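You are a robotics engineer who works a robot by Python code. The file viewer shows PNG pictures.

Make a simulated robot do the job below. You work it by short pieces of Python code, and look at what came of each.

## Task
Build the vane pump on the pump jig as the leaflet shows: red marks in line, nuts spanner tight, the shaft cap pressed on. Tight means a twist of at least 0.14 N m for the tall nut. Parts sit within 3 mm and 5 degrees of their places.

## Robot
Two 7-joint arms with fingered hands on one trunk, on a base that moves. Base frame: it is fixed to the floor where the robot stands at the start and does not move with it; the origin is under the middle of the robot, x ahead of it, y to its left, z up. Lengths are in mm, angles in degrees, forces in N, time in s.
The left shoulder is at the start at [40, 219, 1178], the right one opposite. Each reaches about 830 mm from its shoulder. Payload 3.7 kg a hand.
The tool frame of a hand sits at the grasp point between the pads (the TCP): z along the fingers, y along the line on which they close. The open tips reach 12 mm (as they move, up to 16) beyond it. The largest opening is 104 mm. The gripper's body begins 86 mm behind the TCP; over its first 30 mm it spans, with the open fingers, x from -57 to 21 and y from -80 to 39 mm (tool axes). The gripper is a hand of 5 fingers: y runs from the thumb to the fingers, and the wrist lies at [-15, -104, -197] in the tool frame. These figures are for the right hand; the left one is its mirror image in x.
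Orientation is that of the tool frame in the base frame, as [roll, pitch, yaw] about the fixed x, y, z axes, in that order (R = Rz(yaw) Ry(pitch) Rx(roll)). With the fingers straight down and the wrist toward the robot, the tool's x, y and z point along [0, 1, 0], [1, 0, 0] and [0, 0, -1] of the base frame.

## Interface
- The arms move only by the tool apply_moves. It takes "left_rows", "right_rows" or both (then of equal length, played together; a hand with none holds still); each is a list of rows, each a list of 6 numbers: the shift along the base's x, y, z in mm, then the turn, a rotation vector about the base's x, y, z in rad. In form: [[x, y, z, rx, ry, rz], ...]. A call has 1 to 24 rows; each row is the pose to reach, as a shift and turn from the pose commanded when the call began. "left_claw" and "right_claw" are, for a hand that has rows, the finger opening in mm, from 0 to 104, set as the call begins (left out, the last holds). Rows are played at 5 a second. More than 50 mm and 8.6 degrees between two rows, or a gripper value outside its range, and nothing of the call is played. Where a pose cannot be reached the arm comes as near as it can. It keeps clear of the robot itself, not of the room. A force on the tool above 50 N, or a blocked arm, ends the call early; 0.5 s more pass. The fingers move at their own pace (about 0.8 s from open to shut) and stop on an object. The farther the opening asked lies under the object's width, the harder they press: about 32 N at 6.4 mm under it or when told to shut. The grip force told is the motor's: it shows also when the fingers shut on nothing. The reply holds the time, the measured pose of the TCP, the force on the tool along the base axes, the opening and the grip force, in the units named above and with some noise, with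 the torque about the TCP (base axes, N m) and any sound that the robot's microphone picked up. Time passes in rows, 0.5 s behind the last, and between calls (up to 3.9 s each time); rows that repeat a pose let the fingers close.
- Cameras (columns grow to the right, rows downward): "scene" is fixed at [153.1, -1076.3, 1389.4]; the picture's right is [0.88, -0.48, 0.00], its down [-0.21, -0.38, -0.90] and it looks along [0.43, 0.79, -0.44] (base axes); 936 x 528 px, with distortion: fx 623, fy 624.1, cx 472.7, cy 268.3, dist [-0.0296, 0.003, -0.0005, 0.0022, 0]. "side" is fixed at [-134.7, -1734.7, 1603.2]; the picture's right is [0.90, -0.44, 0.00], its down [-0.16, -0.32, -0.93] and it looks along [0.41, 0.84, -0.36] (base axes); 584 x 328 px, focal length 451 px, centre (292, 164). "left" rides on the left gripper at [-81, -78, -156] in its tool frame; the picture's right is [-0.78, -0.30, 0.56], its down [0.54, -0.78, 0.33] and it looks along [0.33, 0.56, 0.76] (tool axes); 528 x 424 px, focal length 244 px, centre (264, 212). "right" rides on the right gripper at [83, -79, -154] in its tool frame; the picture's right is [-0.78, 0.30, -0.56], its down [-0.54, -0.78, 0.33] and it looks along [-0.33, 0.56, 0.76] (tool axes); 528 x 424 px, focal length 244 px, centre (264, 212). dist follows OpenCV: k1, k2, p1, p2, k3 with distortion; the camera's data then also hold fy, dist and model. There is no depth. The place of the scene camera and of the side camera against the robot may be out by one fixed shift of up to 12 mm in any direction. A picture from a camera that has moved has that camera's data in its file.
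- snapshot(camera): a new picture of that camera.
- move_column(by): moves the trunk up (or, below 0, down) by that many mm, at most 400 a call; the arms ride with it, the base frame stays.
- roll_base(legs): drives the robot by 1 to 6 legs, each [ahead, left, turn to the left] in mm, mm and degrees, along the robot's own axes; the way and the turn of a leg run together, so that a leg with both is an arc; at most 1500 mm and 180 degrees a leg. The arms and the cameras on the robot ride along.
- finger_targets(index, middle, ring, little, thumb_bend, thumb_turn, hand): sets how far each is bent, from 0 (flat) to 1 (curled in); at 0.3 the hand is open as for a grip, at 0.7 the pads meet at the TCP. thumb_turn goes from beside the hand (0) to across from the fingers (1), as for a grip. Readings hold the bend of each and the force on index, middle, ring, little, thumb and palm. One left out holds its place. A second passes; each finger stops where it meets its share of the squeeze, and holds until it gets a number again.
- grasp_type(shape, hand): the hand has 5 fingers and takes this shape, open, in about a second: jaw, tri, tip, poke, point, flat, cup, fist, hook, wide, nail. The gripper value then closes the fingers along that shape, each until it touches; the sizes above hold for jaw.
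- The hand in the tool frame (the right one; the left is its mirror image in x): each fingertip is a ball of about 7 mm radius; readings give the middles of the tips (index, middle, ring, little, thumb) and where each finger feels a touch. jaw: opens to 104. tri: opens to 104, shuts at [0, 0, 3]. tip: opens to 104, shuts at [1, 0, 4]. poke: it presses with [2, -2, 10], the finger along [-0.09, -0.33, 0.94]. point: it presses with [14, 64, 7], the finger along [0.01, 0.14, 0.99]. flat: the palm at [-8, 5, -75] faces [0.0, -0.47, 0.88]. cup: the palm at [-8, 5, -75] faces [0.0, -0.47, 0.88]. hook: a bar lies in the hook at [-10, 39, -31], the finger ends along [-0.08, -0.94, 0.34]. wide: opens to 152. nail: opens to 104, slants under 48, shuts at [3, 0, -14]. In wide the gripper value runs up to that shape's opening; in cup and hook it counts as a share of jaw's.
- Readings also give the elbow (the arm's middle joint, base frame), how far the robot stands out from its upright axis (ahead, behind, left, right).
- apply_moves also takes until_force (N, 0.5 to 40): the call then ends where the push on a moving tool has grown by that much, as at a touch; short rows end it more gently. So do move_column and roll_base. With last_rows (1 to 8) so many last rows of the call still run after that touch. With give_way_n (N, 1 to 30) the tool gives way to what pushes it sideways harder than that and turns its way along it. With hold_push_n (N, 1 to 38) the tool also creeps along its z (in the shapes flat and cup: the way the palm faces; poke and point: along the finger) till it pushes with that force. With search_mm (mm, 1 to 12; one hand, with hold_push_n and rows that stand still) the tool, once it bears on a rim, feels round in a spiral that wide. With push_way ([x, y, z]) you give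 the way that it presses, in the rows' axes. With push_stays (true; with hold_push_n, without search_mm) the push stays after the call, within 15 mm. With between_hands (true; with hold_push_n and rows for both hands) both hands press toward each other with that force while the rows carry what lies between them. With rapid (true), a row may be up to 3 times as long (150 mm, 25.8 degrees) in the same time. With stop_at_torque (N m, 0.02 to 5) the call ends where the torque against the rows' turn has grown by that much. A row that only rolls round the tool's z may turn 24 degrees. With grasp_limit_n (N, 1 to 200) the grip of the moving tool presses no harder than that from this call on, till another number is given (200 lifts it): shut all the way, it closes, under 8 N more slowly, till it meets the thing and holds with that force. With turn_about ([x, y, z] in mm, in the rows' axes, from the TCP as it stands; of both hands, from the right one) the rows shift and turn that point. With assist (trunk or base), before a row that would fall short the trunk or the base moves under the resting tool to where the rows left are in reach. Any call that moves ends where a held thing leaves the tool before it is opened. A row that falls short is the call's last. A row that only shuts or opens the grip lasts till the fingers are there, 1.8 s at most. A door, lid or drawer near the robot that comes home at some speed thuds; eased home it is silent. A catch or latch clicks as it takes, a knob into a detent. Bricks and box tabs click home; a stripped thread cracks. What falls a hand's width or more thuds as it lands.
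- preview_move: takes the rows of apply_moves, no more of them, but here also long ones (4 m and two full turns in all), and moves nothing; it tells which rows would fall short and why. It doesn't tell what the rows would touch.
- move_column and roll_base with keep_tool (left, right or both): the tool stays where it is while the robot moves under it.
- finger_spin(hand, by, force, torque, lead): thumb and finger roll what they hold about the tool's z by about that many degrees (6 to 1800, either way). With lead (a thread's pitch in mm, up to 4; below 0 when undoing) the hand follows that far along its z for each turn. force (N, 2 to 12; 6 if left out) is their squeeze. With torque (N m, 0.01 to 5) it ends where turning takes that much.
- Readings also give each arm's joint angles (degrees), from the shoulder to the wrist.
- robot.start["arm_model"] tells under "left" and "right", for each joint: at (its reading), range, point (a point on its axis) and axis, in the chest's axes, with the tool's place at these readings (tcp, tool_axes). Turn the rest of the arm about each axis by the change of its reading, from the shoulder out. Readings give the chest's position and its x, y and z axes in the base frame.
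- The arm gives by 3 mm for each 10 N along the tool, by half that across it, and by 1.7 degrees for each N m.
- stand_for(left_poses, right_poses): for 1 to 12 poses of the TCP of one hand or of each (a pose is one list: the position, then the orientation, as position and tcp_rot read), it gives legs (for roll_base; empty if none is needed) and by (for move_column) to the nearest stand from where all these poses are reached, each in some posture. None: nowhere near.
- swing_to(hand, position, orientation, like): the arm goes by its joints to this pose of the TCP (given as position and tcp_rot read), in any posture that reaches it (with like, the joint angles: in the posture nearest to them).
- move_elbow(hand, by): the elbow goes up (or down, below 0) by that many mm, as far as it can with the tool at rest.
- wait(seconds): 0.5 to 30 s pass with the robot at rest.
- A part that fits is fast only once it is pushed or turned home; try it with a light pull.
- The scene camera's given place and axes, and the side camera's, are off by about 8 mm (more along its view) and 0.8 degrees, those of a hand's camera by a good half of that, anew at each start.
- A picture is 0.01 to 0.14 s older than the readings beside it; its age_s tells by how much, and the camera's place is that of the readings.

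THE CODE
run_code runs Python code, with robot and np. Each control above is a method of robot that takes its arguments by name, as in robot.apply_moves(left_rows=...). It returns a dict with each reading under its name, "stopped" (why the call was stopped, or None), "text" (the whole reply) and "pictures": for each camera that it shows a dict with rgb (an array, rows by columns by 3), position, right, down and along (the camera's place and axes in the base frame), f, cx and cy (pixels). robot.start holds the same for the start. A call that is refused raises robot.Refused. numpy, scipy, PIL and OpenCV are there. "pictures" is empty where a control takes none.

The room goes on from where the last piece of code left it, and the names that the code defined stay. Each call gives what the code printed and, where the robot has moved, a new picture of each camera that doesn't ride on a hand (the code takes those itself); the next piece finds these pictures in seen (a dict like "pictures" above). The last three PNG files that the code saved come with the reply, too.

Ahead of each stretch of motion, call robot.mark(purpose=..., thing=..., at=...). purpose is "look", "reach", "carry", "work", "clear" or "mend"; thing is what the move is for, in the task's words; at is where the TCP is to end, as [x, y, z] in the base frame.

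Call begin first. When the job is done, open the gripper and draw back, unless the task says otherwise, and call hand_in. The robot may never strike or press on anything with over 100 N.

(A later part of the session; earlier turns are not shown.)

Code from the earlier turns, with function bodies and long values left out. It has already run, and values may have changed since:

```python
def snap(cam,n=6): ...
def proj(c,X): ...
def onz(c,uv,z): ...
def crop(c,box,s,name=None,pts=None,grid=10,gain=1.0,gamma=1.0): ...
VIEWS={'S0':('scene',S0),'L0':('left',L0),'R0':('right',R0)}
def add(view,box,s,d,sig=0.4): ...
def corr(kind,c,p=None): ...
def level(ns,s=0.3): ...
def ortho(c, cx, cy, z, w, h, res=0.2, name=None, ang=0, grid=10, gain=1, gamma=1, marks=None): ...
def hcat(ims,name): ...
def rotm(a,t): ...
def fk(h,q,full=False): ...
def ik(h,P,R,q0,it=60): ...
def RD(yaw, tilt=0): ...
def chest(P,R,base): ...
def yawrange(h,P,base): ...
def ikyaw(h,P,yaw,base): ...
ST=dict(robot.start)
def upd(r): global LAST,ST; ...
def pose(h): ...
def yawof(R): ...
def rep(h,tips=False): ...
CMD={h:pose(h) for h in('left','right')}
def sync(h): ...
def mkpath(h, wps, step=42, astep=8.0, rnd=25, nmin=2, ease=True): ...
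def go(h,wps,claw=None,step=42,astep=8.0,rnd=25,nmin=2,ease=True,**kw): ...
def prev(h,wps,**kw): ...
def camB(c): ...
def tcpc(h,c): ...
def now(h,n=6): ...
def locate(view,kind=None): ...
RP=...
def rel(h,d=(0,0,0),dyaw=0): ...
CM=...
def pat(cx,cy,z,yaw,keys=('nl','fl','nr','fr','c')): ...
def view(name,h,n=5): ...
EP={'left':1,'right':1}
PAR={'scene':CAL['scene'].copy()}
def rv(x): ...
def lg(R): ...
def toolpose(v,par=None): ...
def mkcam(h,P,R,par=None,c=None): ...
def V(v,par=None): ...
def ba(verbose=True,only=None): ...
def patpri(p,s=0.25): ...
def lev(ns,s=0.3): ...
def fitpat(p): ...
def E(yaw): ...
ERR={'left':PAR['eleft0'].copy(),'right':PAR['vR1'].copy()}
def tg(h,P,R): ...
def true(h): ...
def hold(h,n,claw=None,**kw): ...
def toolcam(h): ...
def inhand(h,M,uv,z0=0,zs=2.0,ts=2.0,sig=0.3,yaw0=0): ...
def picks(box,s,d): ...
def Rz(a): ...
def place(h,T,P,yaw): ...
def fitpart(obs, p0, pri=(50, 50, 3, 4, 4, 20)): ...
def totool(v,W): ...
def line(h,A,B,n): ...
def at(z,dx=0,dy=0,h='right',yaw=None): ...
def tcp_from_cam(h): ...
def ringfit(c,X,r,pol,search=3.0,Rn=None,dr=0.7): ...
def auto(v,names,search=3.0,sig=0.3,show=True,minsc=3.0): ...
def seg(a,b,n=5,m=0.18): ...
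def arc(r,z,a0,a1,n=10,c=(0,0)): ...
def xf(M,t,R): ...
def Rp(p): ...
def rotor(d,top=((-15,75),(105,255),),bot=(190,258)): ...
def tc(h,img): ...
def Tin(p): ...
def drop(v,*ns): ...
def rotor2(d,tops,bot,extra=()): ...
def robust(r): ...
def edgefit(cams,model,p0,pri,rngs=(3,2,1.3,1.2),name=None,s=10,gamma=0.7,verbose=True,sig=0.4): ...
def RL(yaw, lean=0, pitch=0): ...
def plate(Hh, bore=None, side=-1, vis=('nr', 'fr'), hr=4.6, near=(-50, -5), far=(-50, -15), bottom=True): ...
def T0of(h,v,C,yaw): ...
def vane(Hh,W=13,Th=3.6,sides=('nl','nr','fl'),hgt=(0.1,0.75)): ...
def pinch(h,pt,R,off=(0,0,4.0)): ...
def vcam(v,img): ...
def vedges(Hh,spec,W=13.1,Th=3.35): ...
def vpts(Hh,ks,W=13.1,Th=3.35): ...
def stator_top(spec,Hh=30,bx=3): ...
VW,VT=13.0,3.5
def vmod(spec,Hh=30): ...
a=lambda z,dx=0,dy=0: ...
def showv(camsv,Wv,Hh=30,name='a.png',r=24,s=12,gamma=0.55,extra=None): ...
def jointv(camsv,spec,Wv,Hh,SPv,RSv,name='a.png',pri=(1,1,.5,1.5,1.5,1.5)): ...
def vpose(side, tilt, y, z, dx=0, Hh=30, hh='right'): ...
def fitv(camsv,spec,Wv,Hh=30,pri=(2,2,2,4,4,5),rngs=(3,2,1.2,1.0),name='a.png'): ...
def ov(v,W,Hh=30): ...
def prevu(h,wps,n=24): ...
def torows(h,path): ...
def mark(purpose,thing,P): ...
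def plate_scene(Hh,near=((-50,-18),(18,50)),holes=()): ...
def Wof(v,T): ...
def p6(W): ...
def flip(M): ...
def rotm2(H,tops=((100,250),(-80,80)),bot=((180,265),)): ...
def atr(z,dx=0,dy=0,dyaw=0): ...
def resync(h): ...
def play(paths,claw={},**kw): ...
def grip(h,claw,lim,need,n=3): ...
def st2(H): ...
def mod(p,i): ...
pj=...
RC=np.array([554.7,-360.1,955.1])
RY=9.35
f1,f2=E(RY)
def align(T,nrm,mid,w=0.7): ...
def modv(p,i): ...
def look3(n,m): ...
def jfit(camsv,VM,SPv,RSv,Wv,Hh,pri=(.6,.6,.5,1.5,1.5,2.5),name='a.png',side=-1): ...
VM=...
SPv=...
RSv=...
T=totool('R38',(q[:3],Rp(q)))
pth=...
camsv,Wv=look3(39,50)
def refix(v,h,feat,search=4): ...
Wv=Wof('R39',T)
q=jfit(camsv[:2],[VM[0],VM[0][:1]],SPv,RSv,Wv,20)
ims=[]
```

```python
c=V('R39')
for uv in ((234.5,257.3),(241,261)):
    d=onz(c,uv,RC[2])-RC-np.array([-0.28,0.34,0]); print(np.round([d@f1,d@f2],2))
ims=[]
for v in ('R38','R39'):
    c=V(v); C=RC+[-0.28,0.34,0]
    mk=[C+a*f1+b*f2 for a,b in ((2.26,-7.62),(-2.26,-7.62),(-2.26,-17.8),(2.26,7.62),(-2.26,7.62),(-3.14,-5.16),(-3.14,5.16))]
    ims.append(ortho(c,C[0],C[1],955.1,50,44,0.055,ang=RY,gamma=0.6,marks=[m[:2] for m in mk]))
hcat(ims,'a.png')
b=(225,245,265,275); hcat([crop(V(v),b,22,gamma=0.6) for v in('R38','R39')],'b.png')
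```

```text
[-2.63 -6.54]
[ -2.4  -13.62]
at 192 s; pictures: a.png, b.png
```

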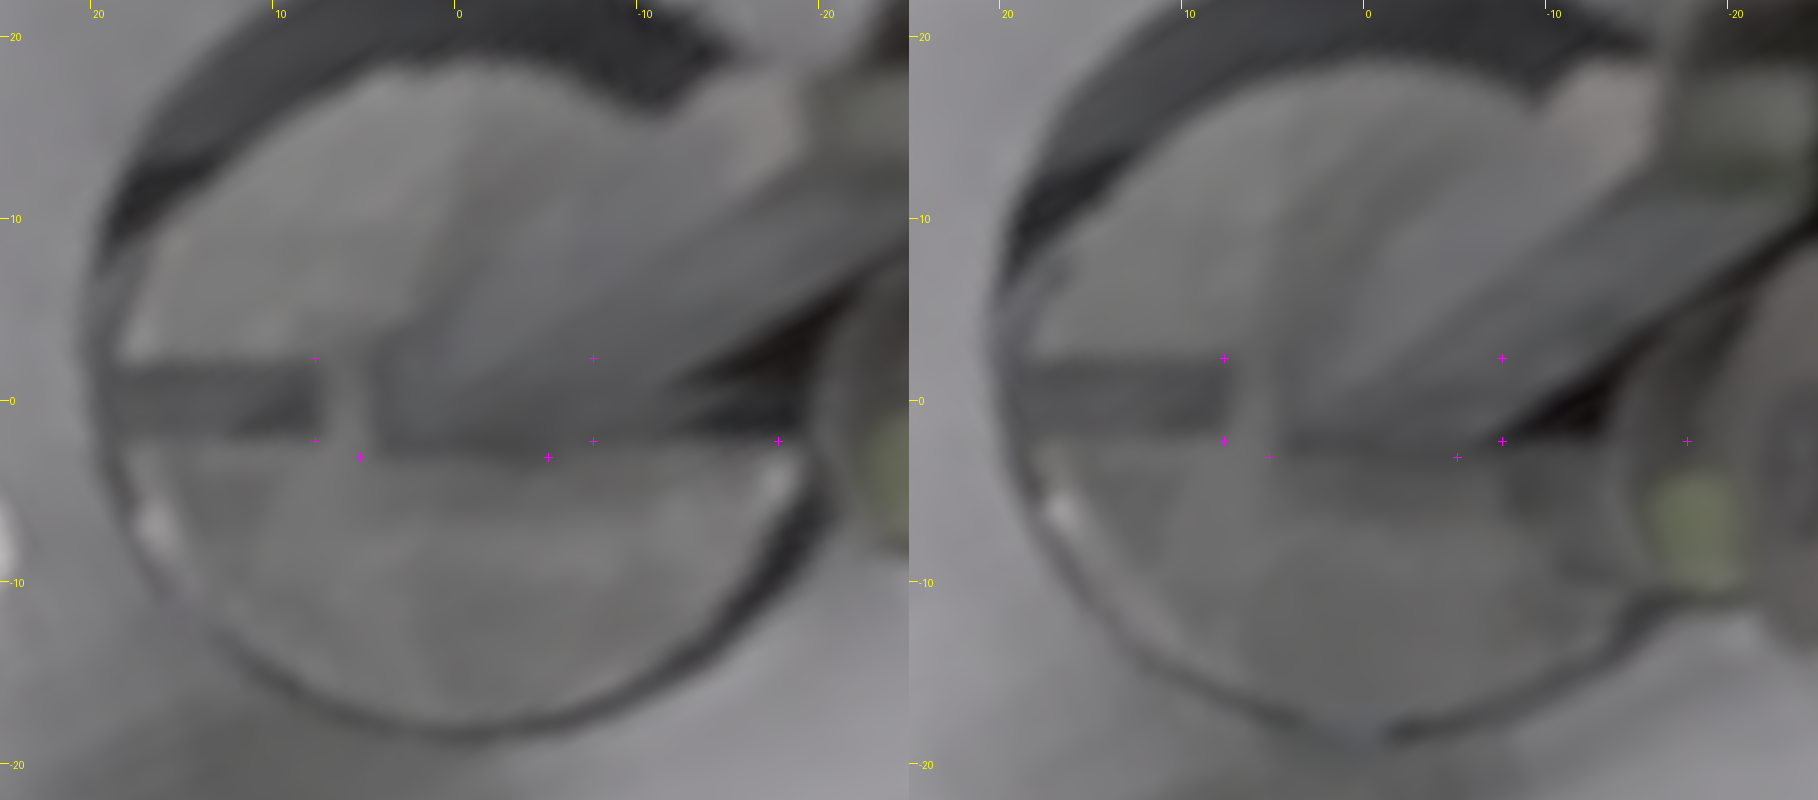

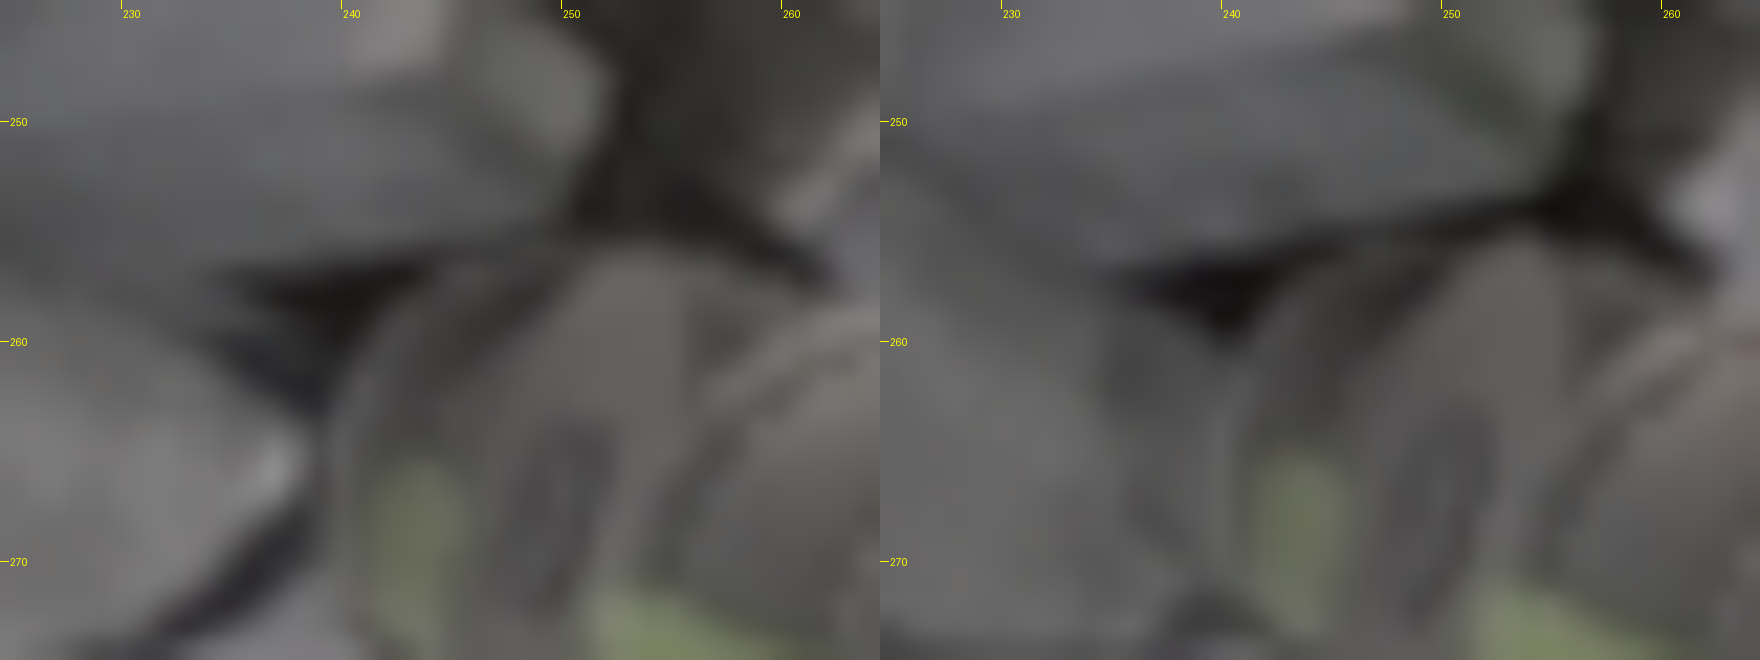

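```python
P,R=CMD['right']; ERR['right']=PAR['vR39'].copy()
d=0.65*f1-1.8*f2
pth=[(P+0.5*d+[0,0,1.0],R),(P+d+[0,0,0.8],R),(P+d+[0,0,-0.5],R),(P+d+[0,0,-2],R),(P+d+[0,0,-4],R),(P+d-0.3*f2+[0,0,-7],R)]
r=play({'right':pth},until_force=3); rep('right',True); print(CMD['right'][0]-pth[-1][0],ST['right_touch'])
camsv,Wv=look3(40,51); print(Wv[0]-RC)
c=V('R40'); C=RC+[-0.28,0.34,0]
hcat([ortho(c,C[0],C[1],955.1,50,44,0.06,ang=RY,gamma=0.6,marks=[m[:2] for m in mk]),crop(c,(225,240,270,275),20,gamma=0.6)],'a.png')
```

```text
ENDED EARLY stopped in row 6 (right hand): the force on the tool changed by as much as was asked; the commanded pose now lies on the row's line, as far along as the tool got
right t 193.5 P [ 557.1 -373.7  973.8] yaw 6.1 z [ 0.03 -0.17 -0.98] F [-0.4, -0.7, 0.6] T [-0.01, -0.02, 0.03] w 0.0 ff [5.9, 0.0, 0.1, 0.1, 5.9, 0.0] q [90.7, 10.2, -105.1, 125.4, 49.2, -99.4, 107.8] stop stopped in row 6 (right hand): the force on the tool changed by as much as was asked; the commanded pose now lies on the row's line, as far along as the tool got
  tips [[1.0, 6.3, 3.5], [-9.3, -2.6, -57.8], [-25.0, -5.3, -65.2], [-36.4, -6.8, -70.0], [-0.3, -8.0, 3.1]] bend [0.69, 1.0, 1.0, 1.0, 0.7, 1.0]
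[-0.05  0.3   7.38] [[1.2, 2.4, 3.6], None, None, None, [0.3, -2.0, 3.1]]
[-1.2  -0.73  0.27  0.74  0.22 -0.87] [-1.25  0.73 -1.68 -0.25  0.16  0.05]
[  2.32 -12.75  19.27]
at 194 s; pictures: scene, side, f.png, a.png
```

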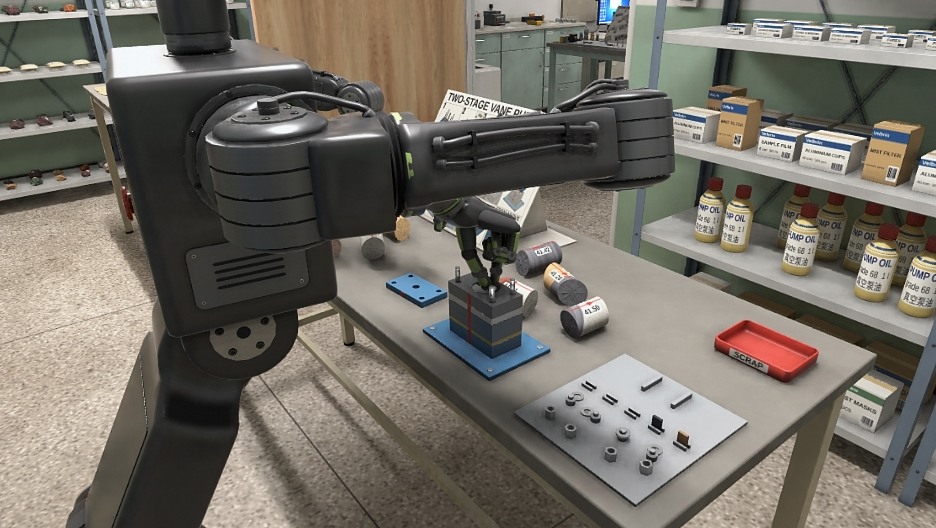

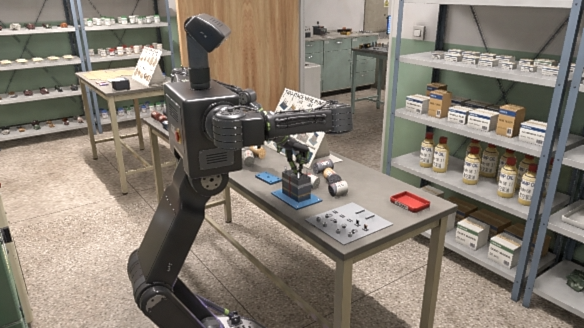

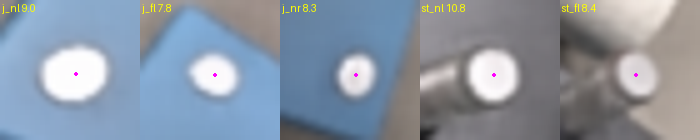

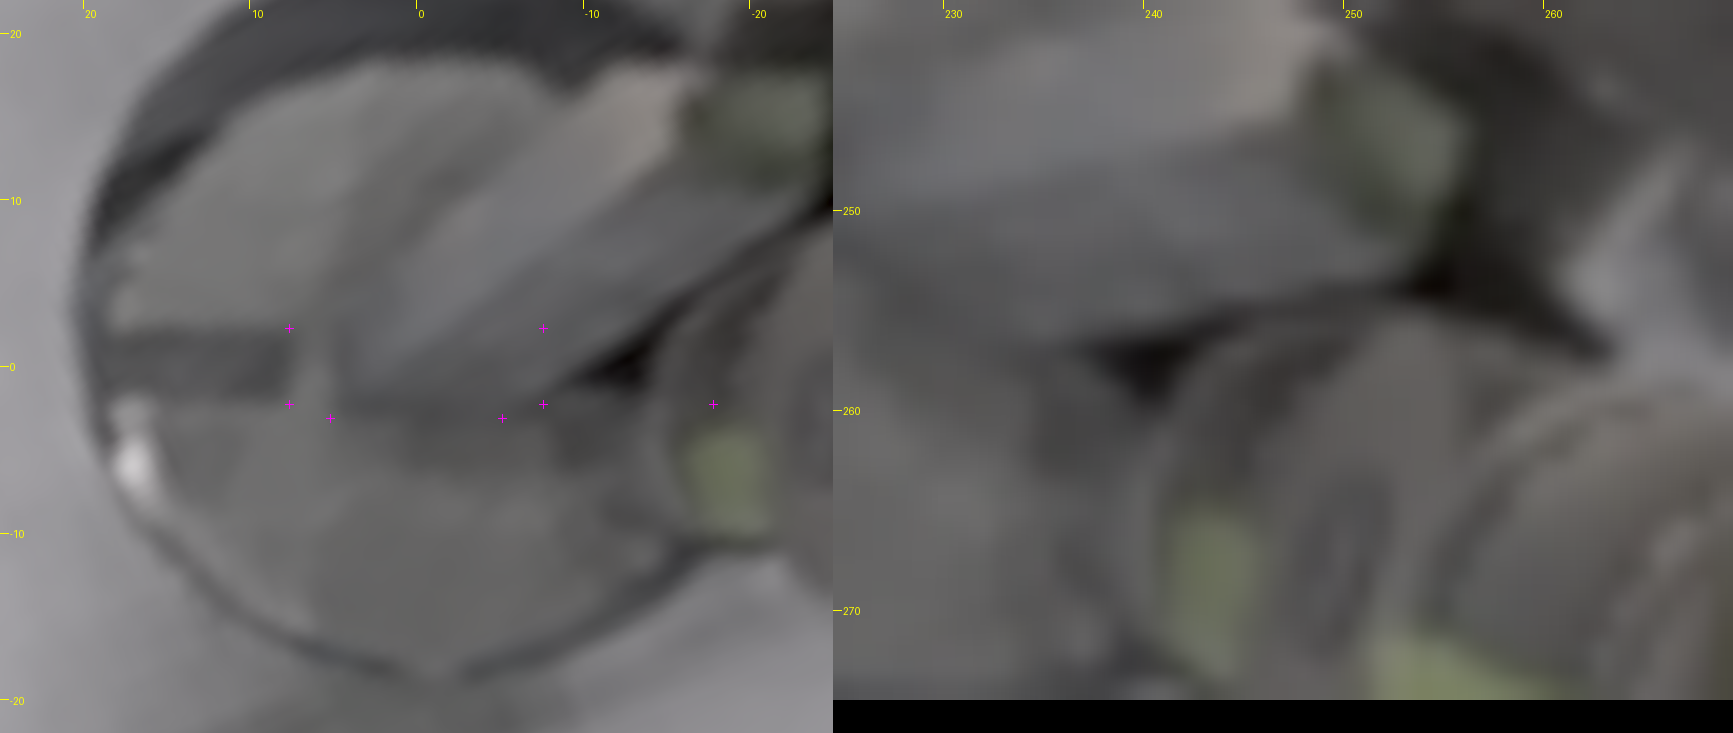

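```python
view('R40','right',30); view('L51','left',30); S=snap('scene',30); cs=vcam('S0',S)
q=jfit([V('R40'),V('L51')],[VM[0],VM[0][:1]],SPv,RSv,Wof('R40',T),20,name='c.png')
def stretch(c,box,s,lo,hi,pts=None):
    c=dict(c); c['rgb']=np.clip((c['rgb']-lo)/(hi-lo),0,1)*255; return crop(c,box,s,pts=pts,gamma=0.8)
hcat([stretch(V('R40'),(228,245,258,270),24,0,90),stretch(V('L51'),(320,18,345,48),24,0,90),stretch(cs,(480,275,502,298),24,0,140)],'a.png')
hcat([stretch(V('R38'),(228,245,258,270),24,0,90),stretch(V('R39'),(228,245,258,270),24,0,90),stretch(V('L50'),(320,18,345,48),20,0,90)],'b.png')
```

```text
edgefit [ 557.18 -372.82  974.42   -2.67   -0.32    8.62   -0.22    0.4     0.23   -0.19   -0.17    0.15] 
   sd [0.43 0.6  0.48 1.49 1.2  2.38 0.12 0.1  0.27 0.14 0.27 0.22] rms px 0.27
inner corner X,Y,Z [ 0.56 -7.4  -0.96]
outer corner X,Y,Z [  0.4  -20.38  -0.35]
at 194 s; pictures: c.png, a.png, b.png
```

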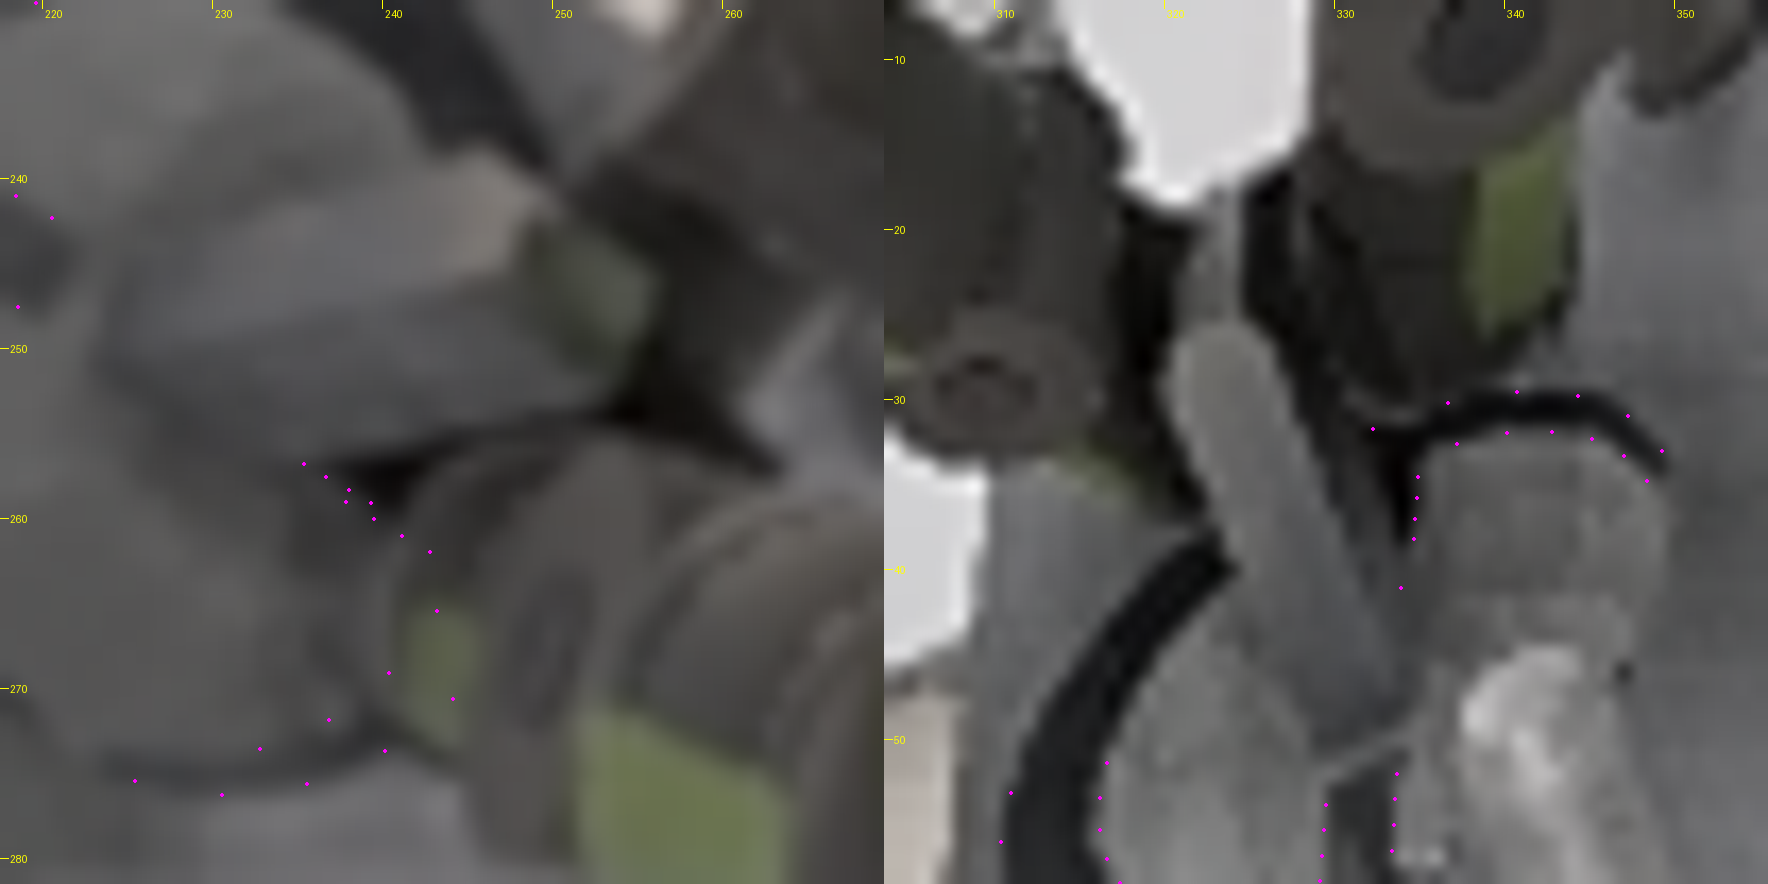

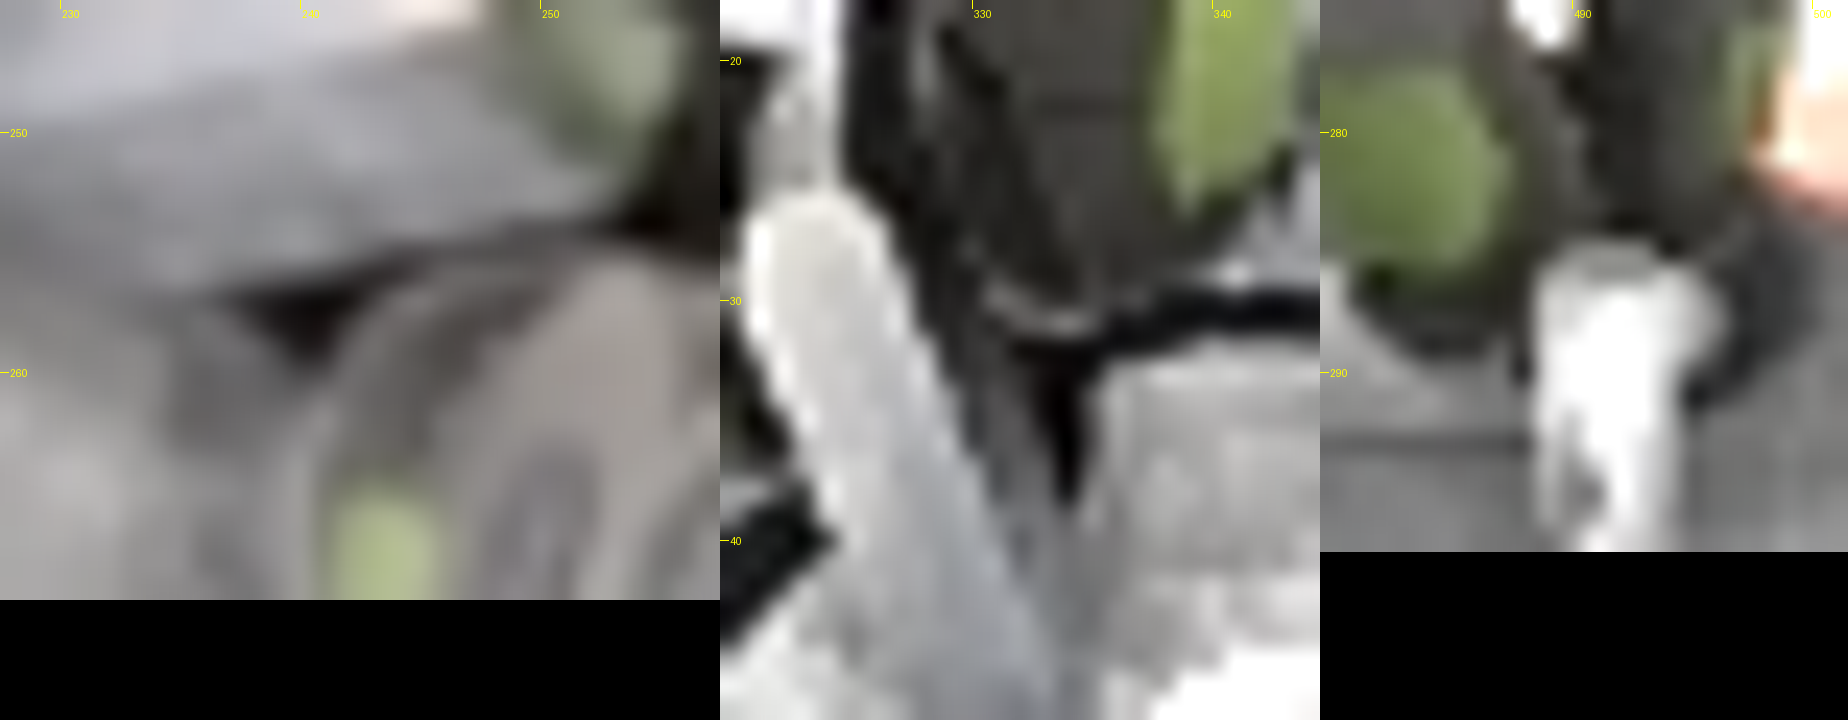

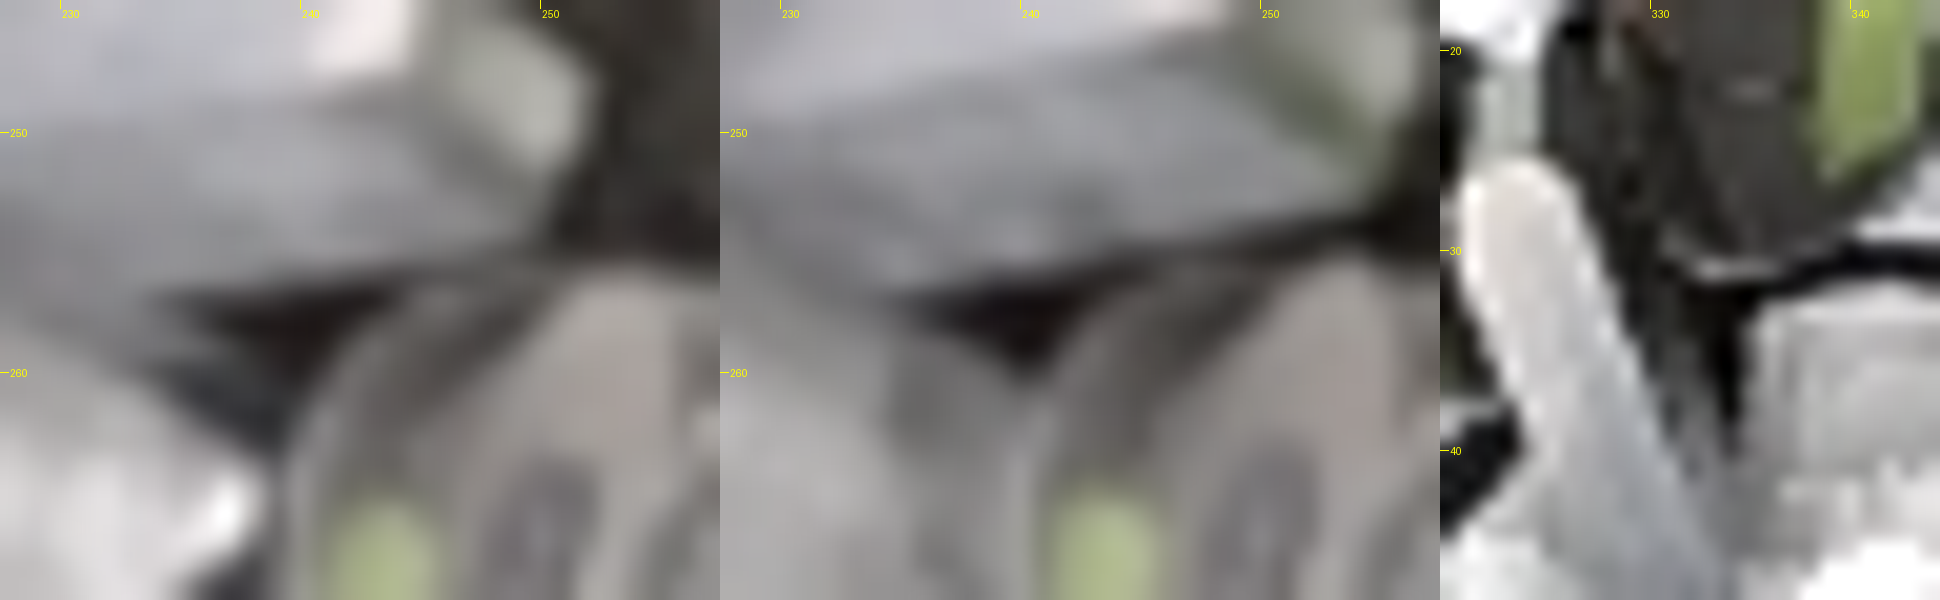

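```python
full=vedges(20,[('v',k,0,20) for k in('nl','nr','fl','fr')]+[('b','nl','nr'),('t','nl','nr'),('t','fl','fr')],VW,VT)
ims=[]
for lv,rv_ in (('L49','R38'),('L50','R39'),('L51','R40')):
    W=Wof(rv_,T); c=V(lv); M=xf(full,W[0]+[-0.2,0,0],W[1])
    ims.append(stretch(c,(318,8,344,48),23,0,110,pts=proj(c,M[:,:3])))
hcat(ims,'a.png')
hcat([stretch(V(lv),(318,8,344,48),23,0,110) for lv in('L49','L50','L51')],'b.png')
for v in('R38','R39','R40'):
    P,R=toolpose(v); d=P-RC; print(v,np.round([d@f1,d@f2,d[2]],2),RP[v][0]-P,VIEWS[v][1]['position']-V(v)['position'])
```

```text
R38 [  0.3  -12.93  23.56] [-0.59 -0.19 -0.16] [-3.17  6.63 -5.51]
R39 [ -0.45 -12.51  17.8 ] [-0.89 -0.18 -0.1 ] [-3.03  7.43 -4.31]
R40 [ -0.05 -13.31  17.72] [ 0.29 -0.46  0.98] [-3.48  5.56 -4.31]
at 194 s; pictures: a.png, b.png
```

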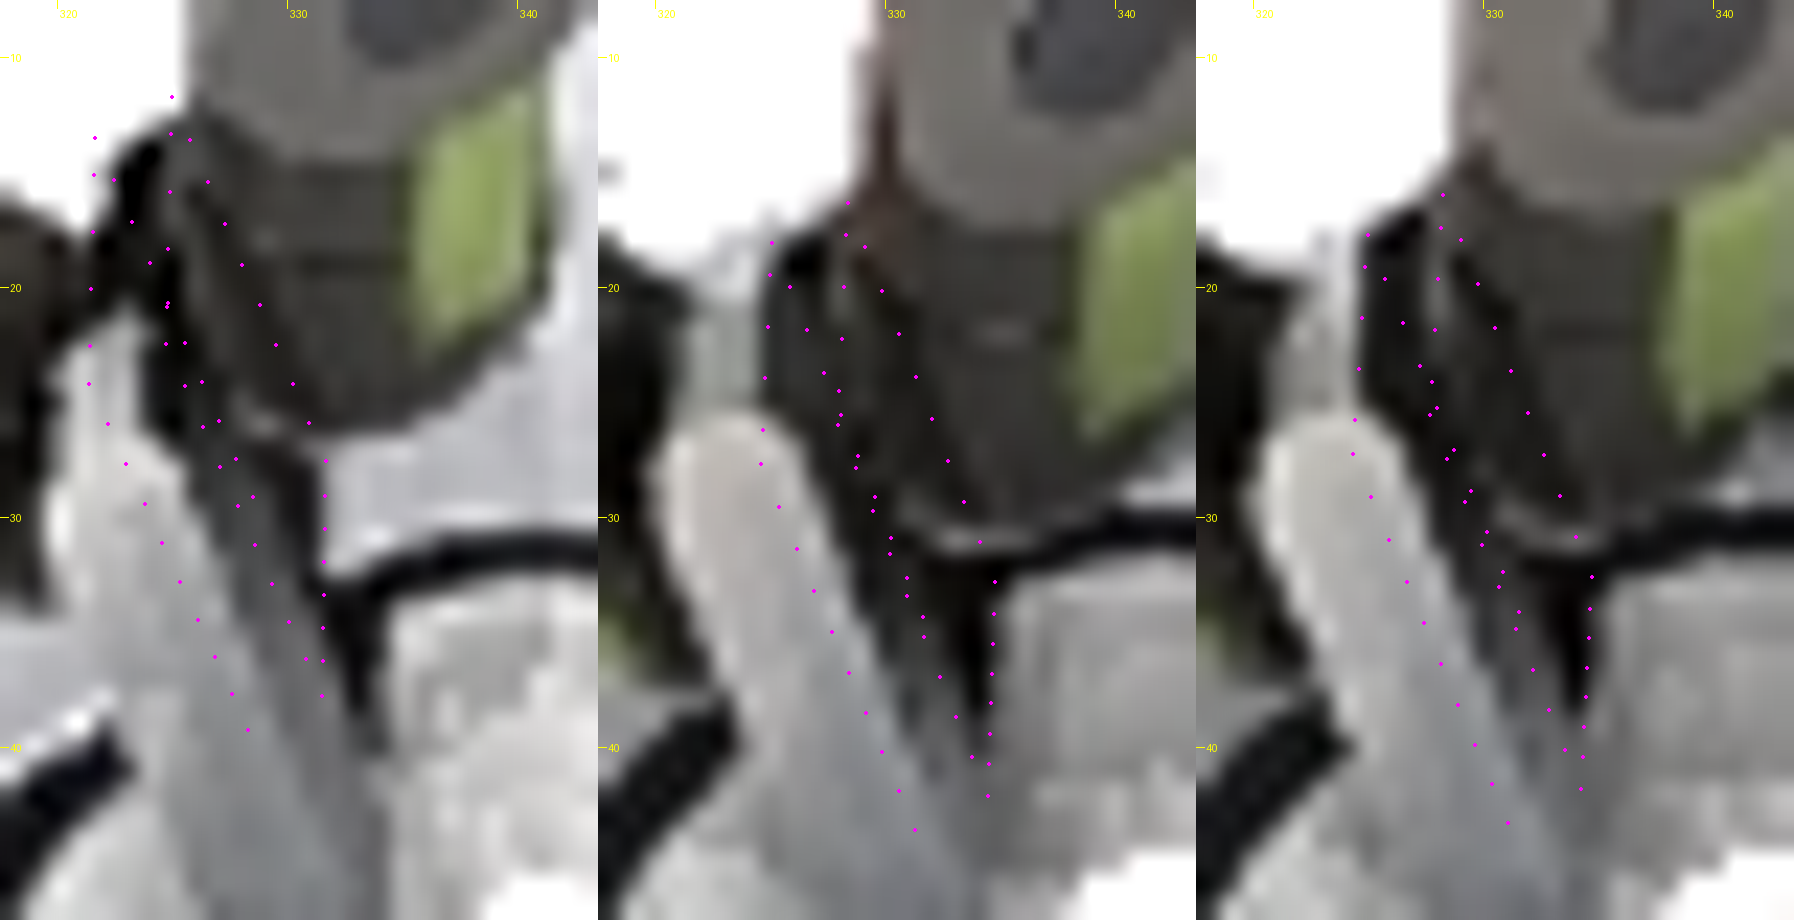

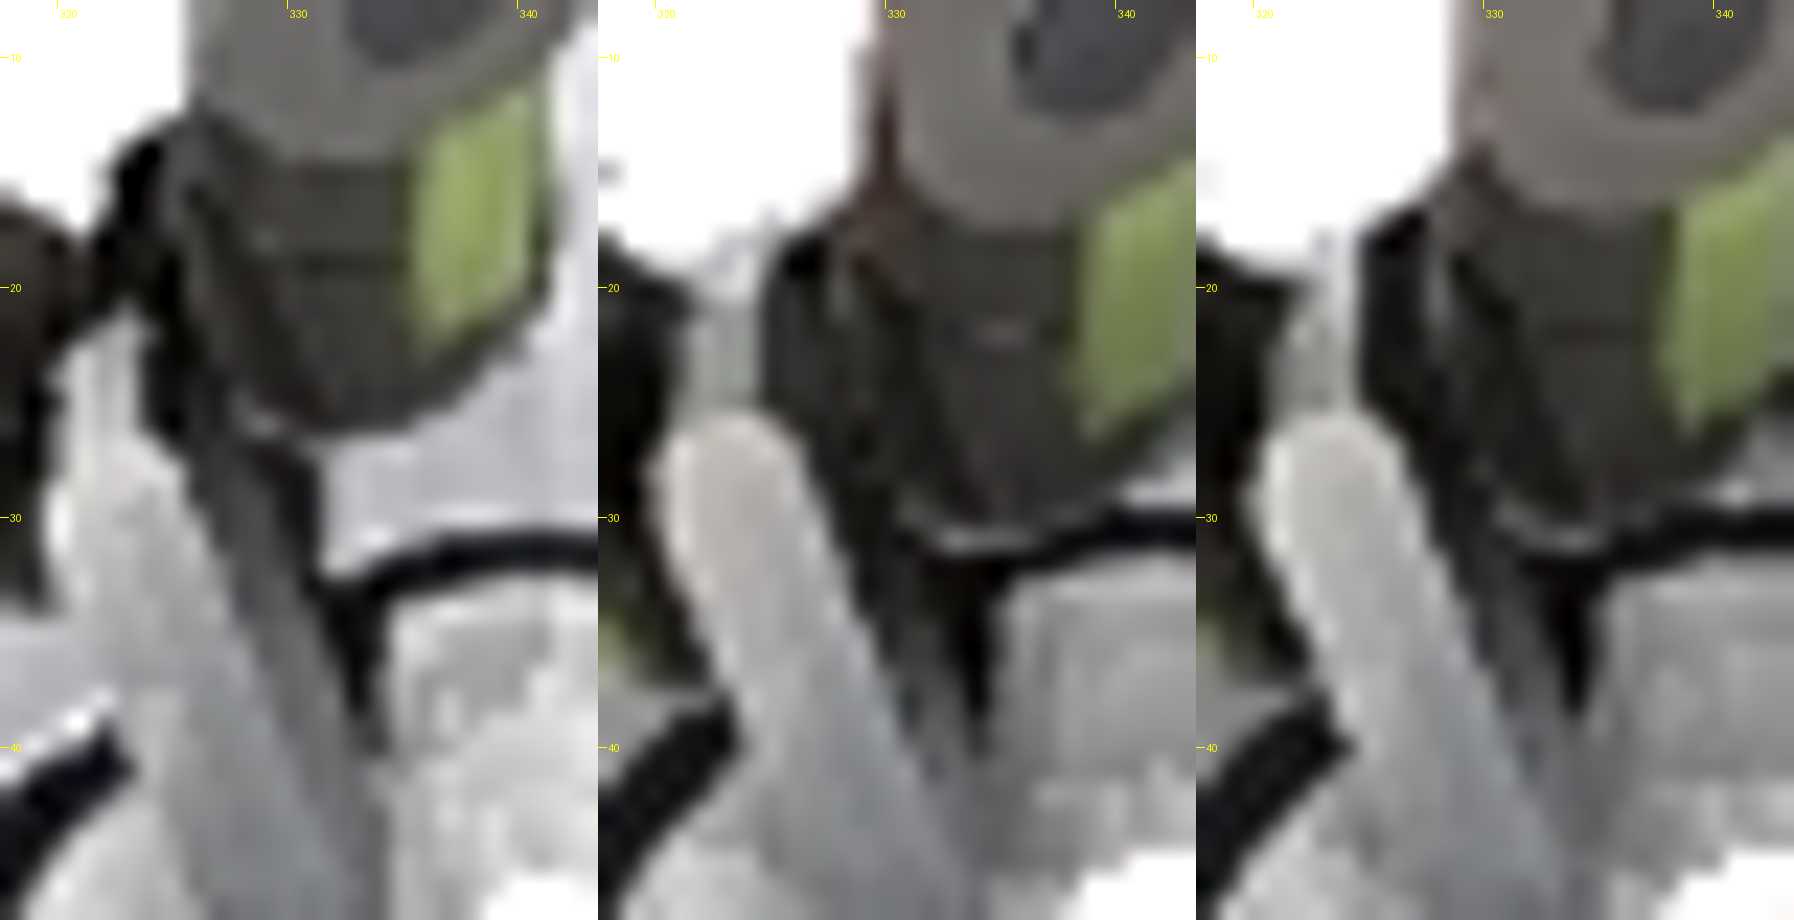

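```python
P,R=CMD['right']; ERR['right']=PAR['vR40'].copy()
d=-0.1*f1-1.6*f2
r=play({'right':[(P+0.3*d+[0,0,1.0],R),(P+d+[0,0,1.0],R)]}); rep('right')
camsv,Wv=look3(41,52)
q=jfit(camsv[:2],[VM[0],VM[0][:1]],SPv,RSv,Wv,20,name='c.png')
P,R=toolpose('R41'); d=P-RC; print(np.round([d@f1,d@f2,d[2]],2))
c=V('R41'); C=RC-q[6:9]*[-1,-1,0]; mk=[C+a*f1+b*f2 for a,b in ((2.26,-7.62),(-2.26,-7.62),(-2.26,-17.8),(2.26,7.62),(-2.26,7.62),(-3.14,-5.16),(-3.14,5.16))]
hcat([ortho(c,C[0],C[1],955.1,50,44,0.06,ang=RY,gamma=0.6,marks=[m[:2] for m in mk]),stretch(camsv[1],(318,8,344,48),20,0,110,pts=proj(camsv[1],xf(full,Wv[0]+[-0.2,0,0],Wv[1])[:,:3]))],'a.png')
```

```text
right t 194.1 P [ 557.1 -375.2  975.3] yaw 6.1 z [ 0.03 -0.17 -0.98] F [-0.1, -0.5, 0.3] T [0.0, 0.0, 0.0] w 0.0 ff [6.0, 0.1, 0.0, 0.0, 5.9, 0.1] q [91.0, 10.5, -104.7, 125.8, 49.6, -99.6, 107.6] stop None
[-1.3  -0.82  1.8   0.8   0.25 -0.87] [-1.43  0.31 -1.54 -0.23  0.14  0.03]
edgefit [ 557.23 -374.51  976.94   -2.55   -0.3     8.17   -0.23    0.38    0.03   -0.28   -0.11    0.13] 
   sd [0.43 0.6  0.48 1.49 1.2  2.29 0.12 0.09 0.26 0.14 0.27 0.22] rms px 0.28
inner corner X,Y,Z [ 0.38 -9.03  1.57]
outer corner X,Y,Z [  0.11 -22.01   2.15]
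[ -0.27 -14.98  20.25]
at 194 s; pictures: scene, side, f.png, c.png, a.png
```

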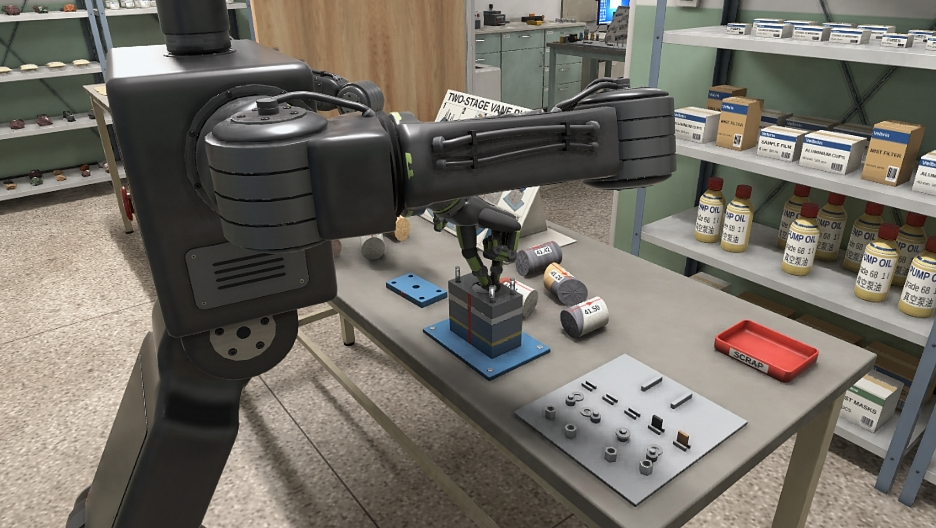

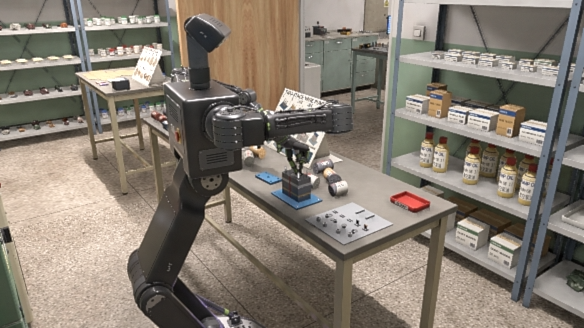

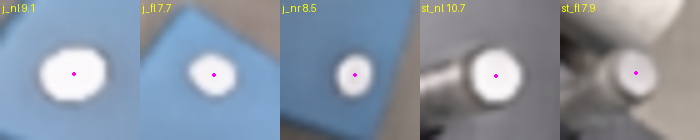

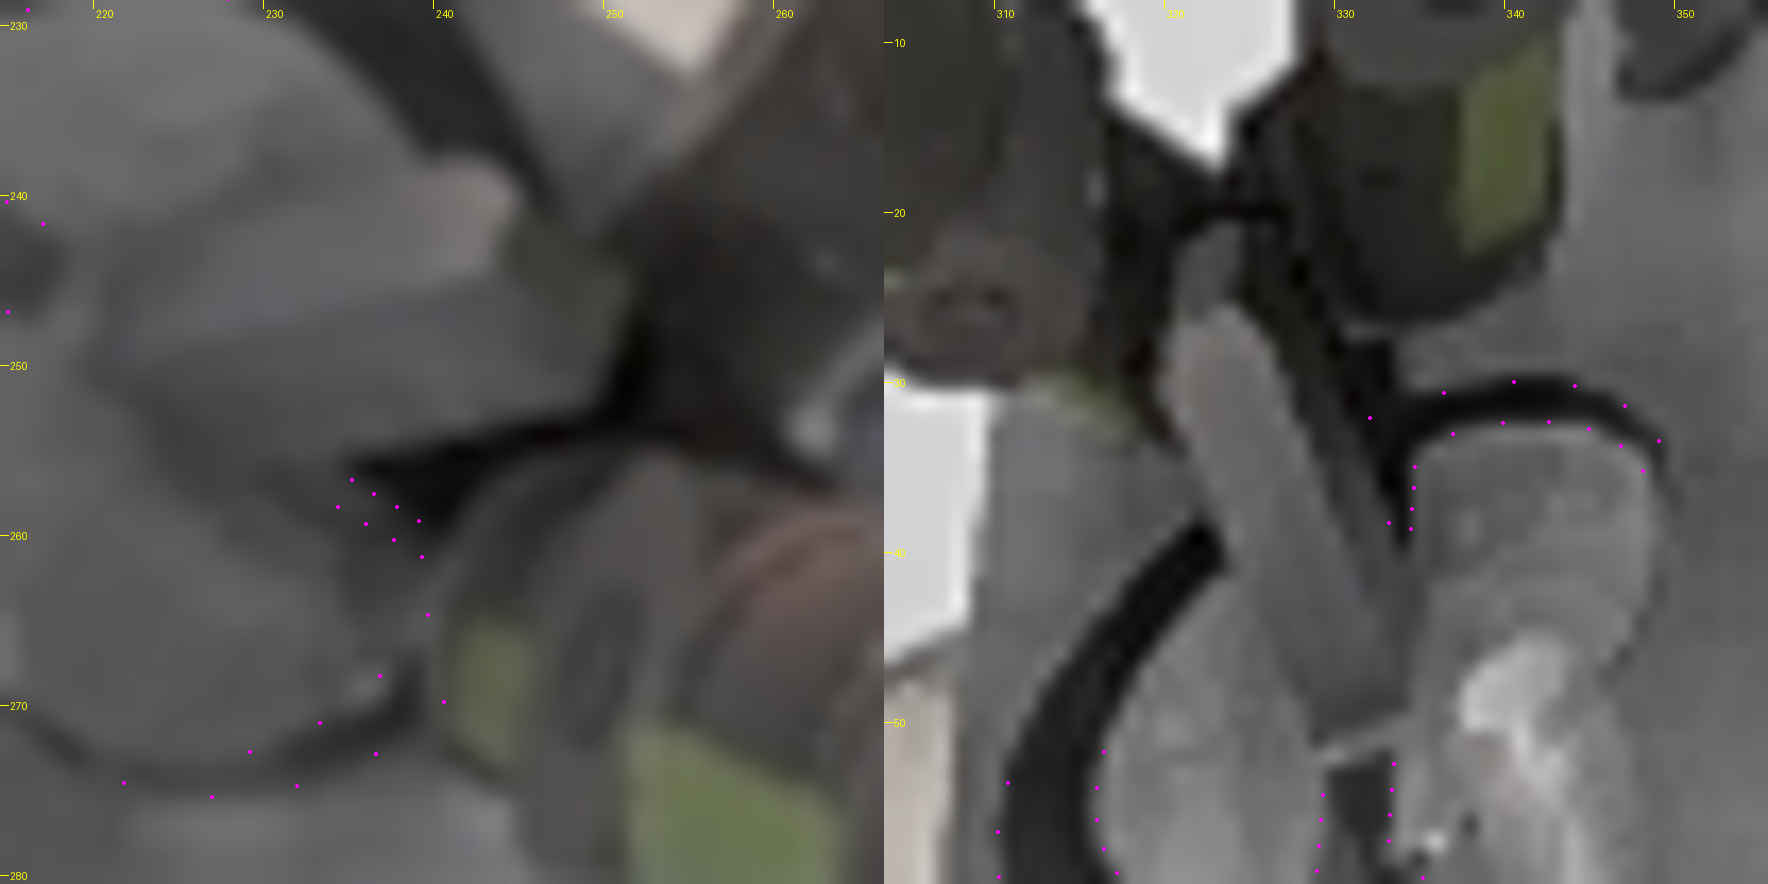

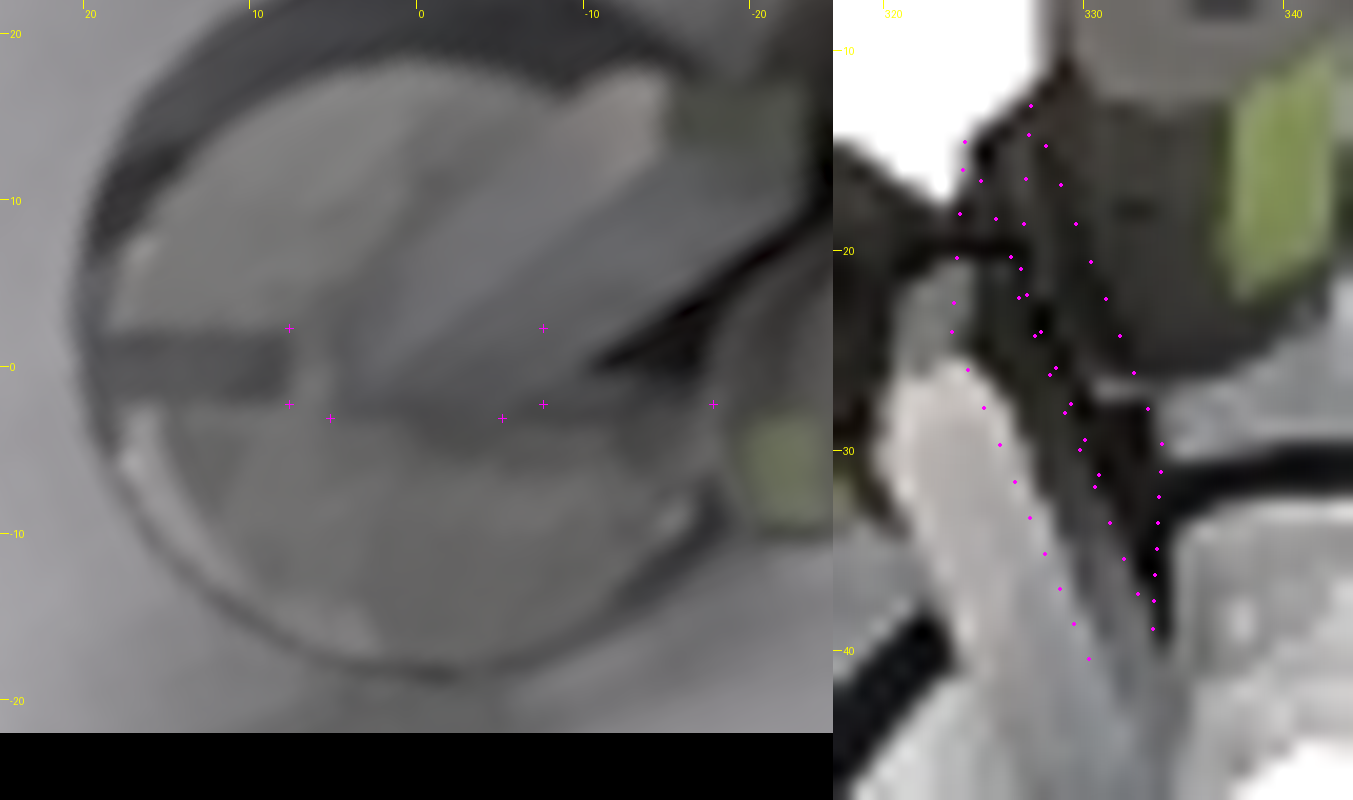

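```python
P,R=CMD['right']
pth=[(P+[0,0,z],R) for z in (-1.2,-2.4,-3.6,-5,-7,-10)]
r=play({'right':pth},until_force=3); rep('right',True); print(CMD['right'][0]-pth[-1][0],ST['right_touch'])
camsv,Wv=look3(42,53)
P,R=toolpose('R42'); d=P-RC; print(np.round([d@f1,d@f2,d[2]],2))
c=V('R42')
hcat([ortho(c,C[0],C[1],955.1,50,44,0.06,ang=RY,gamma=0.6,marks=[m[:2] for m in mk]),stretch(camsv[1],(318,8,344,48),20,0,110,pts=proj(camsv[1],xf(full,Wv[0]+[-0.2,0,0],Wv[1])[:,:3]))],'a.png')
```

```text
ENDED EARLY stopped in row 6 (right hand): the force on the tool changed by as much as was asked; the commanded pose now lies on the row's line, as far along as the tool got
right t 196.0 P [ 557.2 -375.1  971.4] yaw 6.1 z [ 0.03 -0.17 -0.98] F [-0.4, 0.0, 0.2] T [0.01, -0.01, 0.0] w 0.9 ff [5.6, 0.1, 0.0, 0.1, 5.7, 0.0] q [90.4, 10.5, -105.1, 125.6, 48.8, -99.5, 107.7] stop stopped in row 6 (right hand): the force on the tool changed by as much as was asked; the commanded pose now lies on the row's line, as far along as the tool got
  tips [[1.0, 6.3, 3.5], [-9.3, -2.6, -57.8], [-25.0, -5.3, -65.2], [-36.4, -6.8, -70.0], [1.9, -8.3, 2.9]] bend [0.7, 1.0, 1.0, 1.0, 0.69, 1.0]
[0.   0.   7.34] [[1.0, 2.2, 5.0], None, None, None, [1.1, -2.1, 3.1]]
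[-1.21 -0.75  0.34  0.77  0.25 -0.85] [-1.36  0.68 -1.62 -0.26  0.18  0.04]
[ -0.17 -14.94  16.13]
at 196 s; pictures: scene, side, f.png, a.png
```

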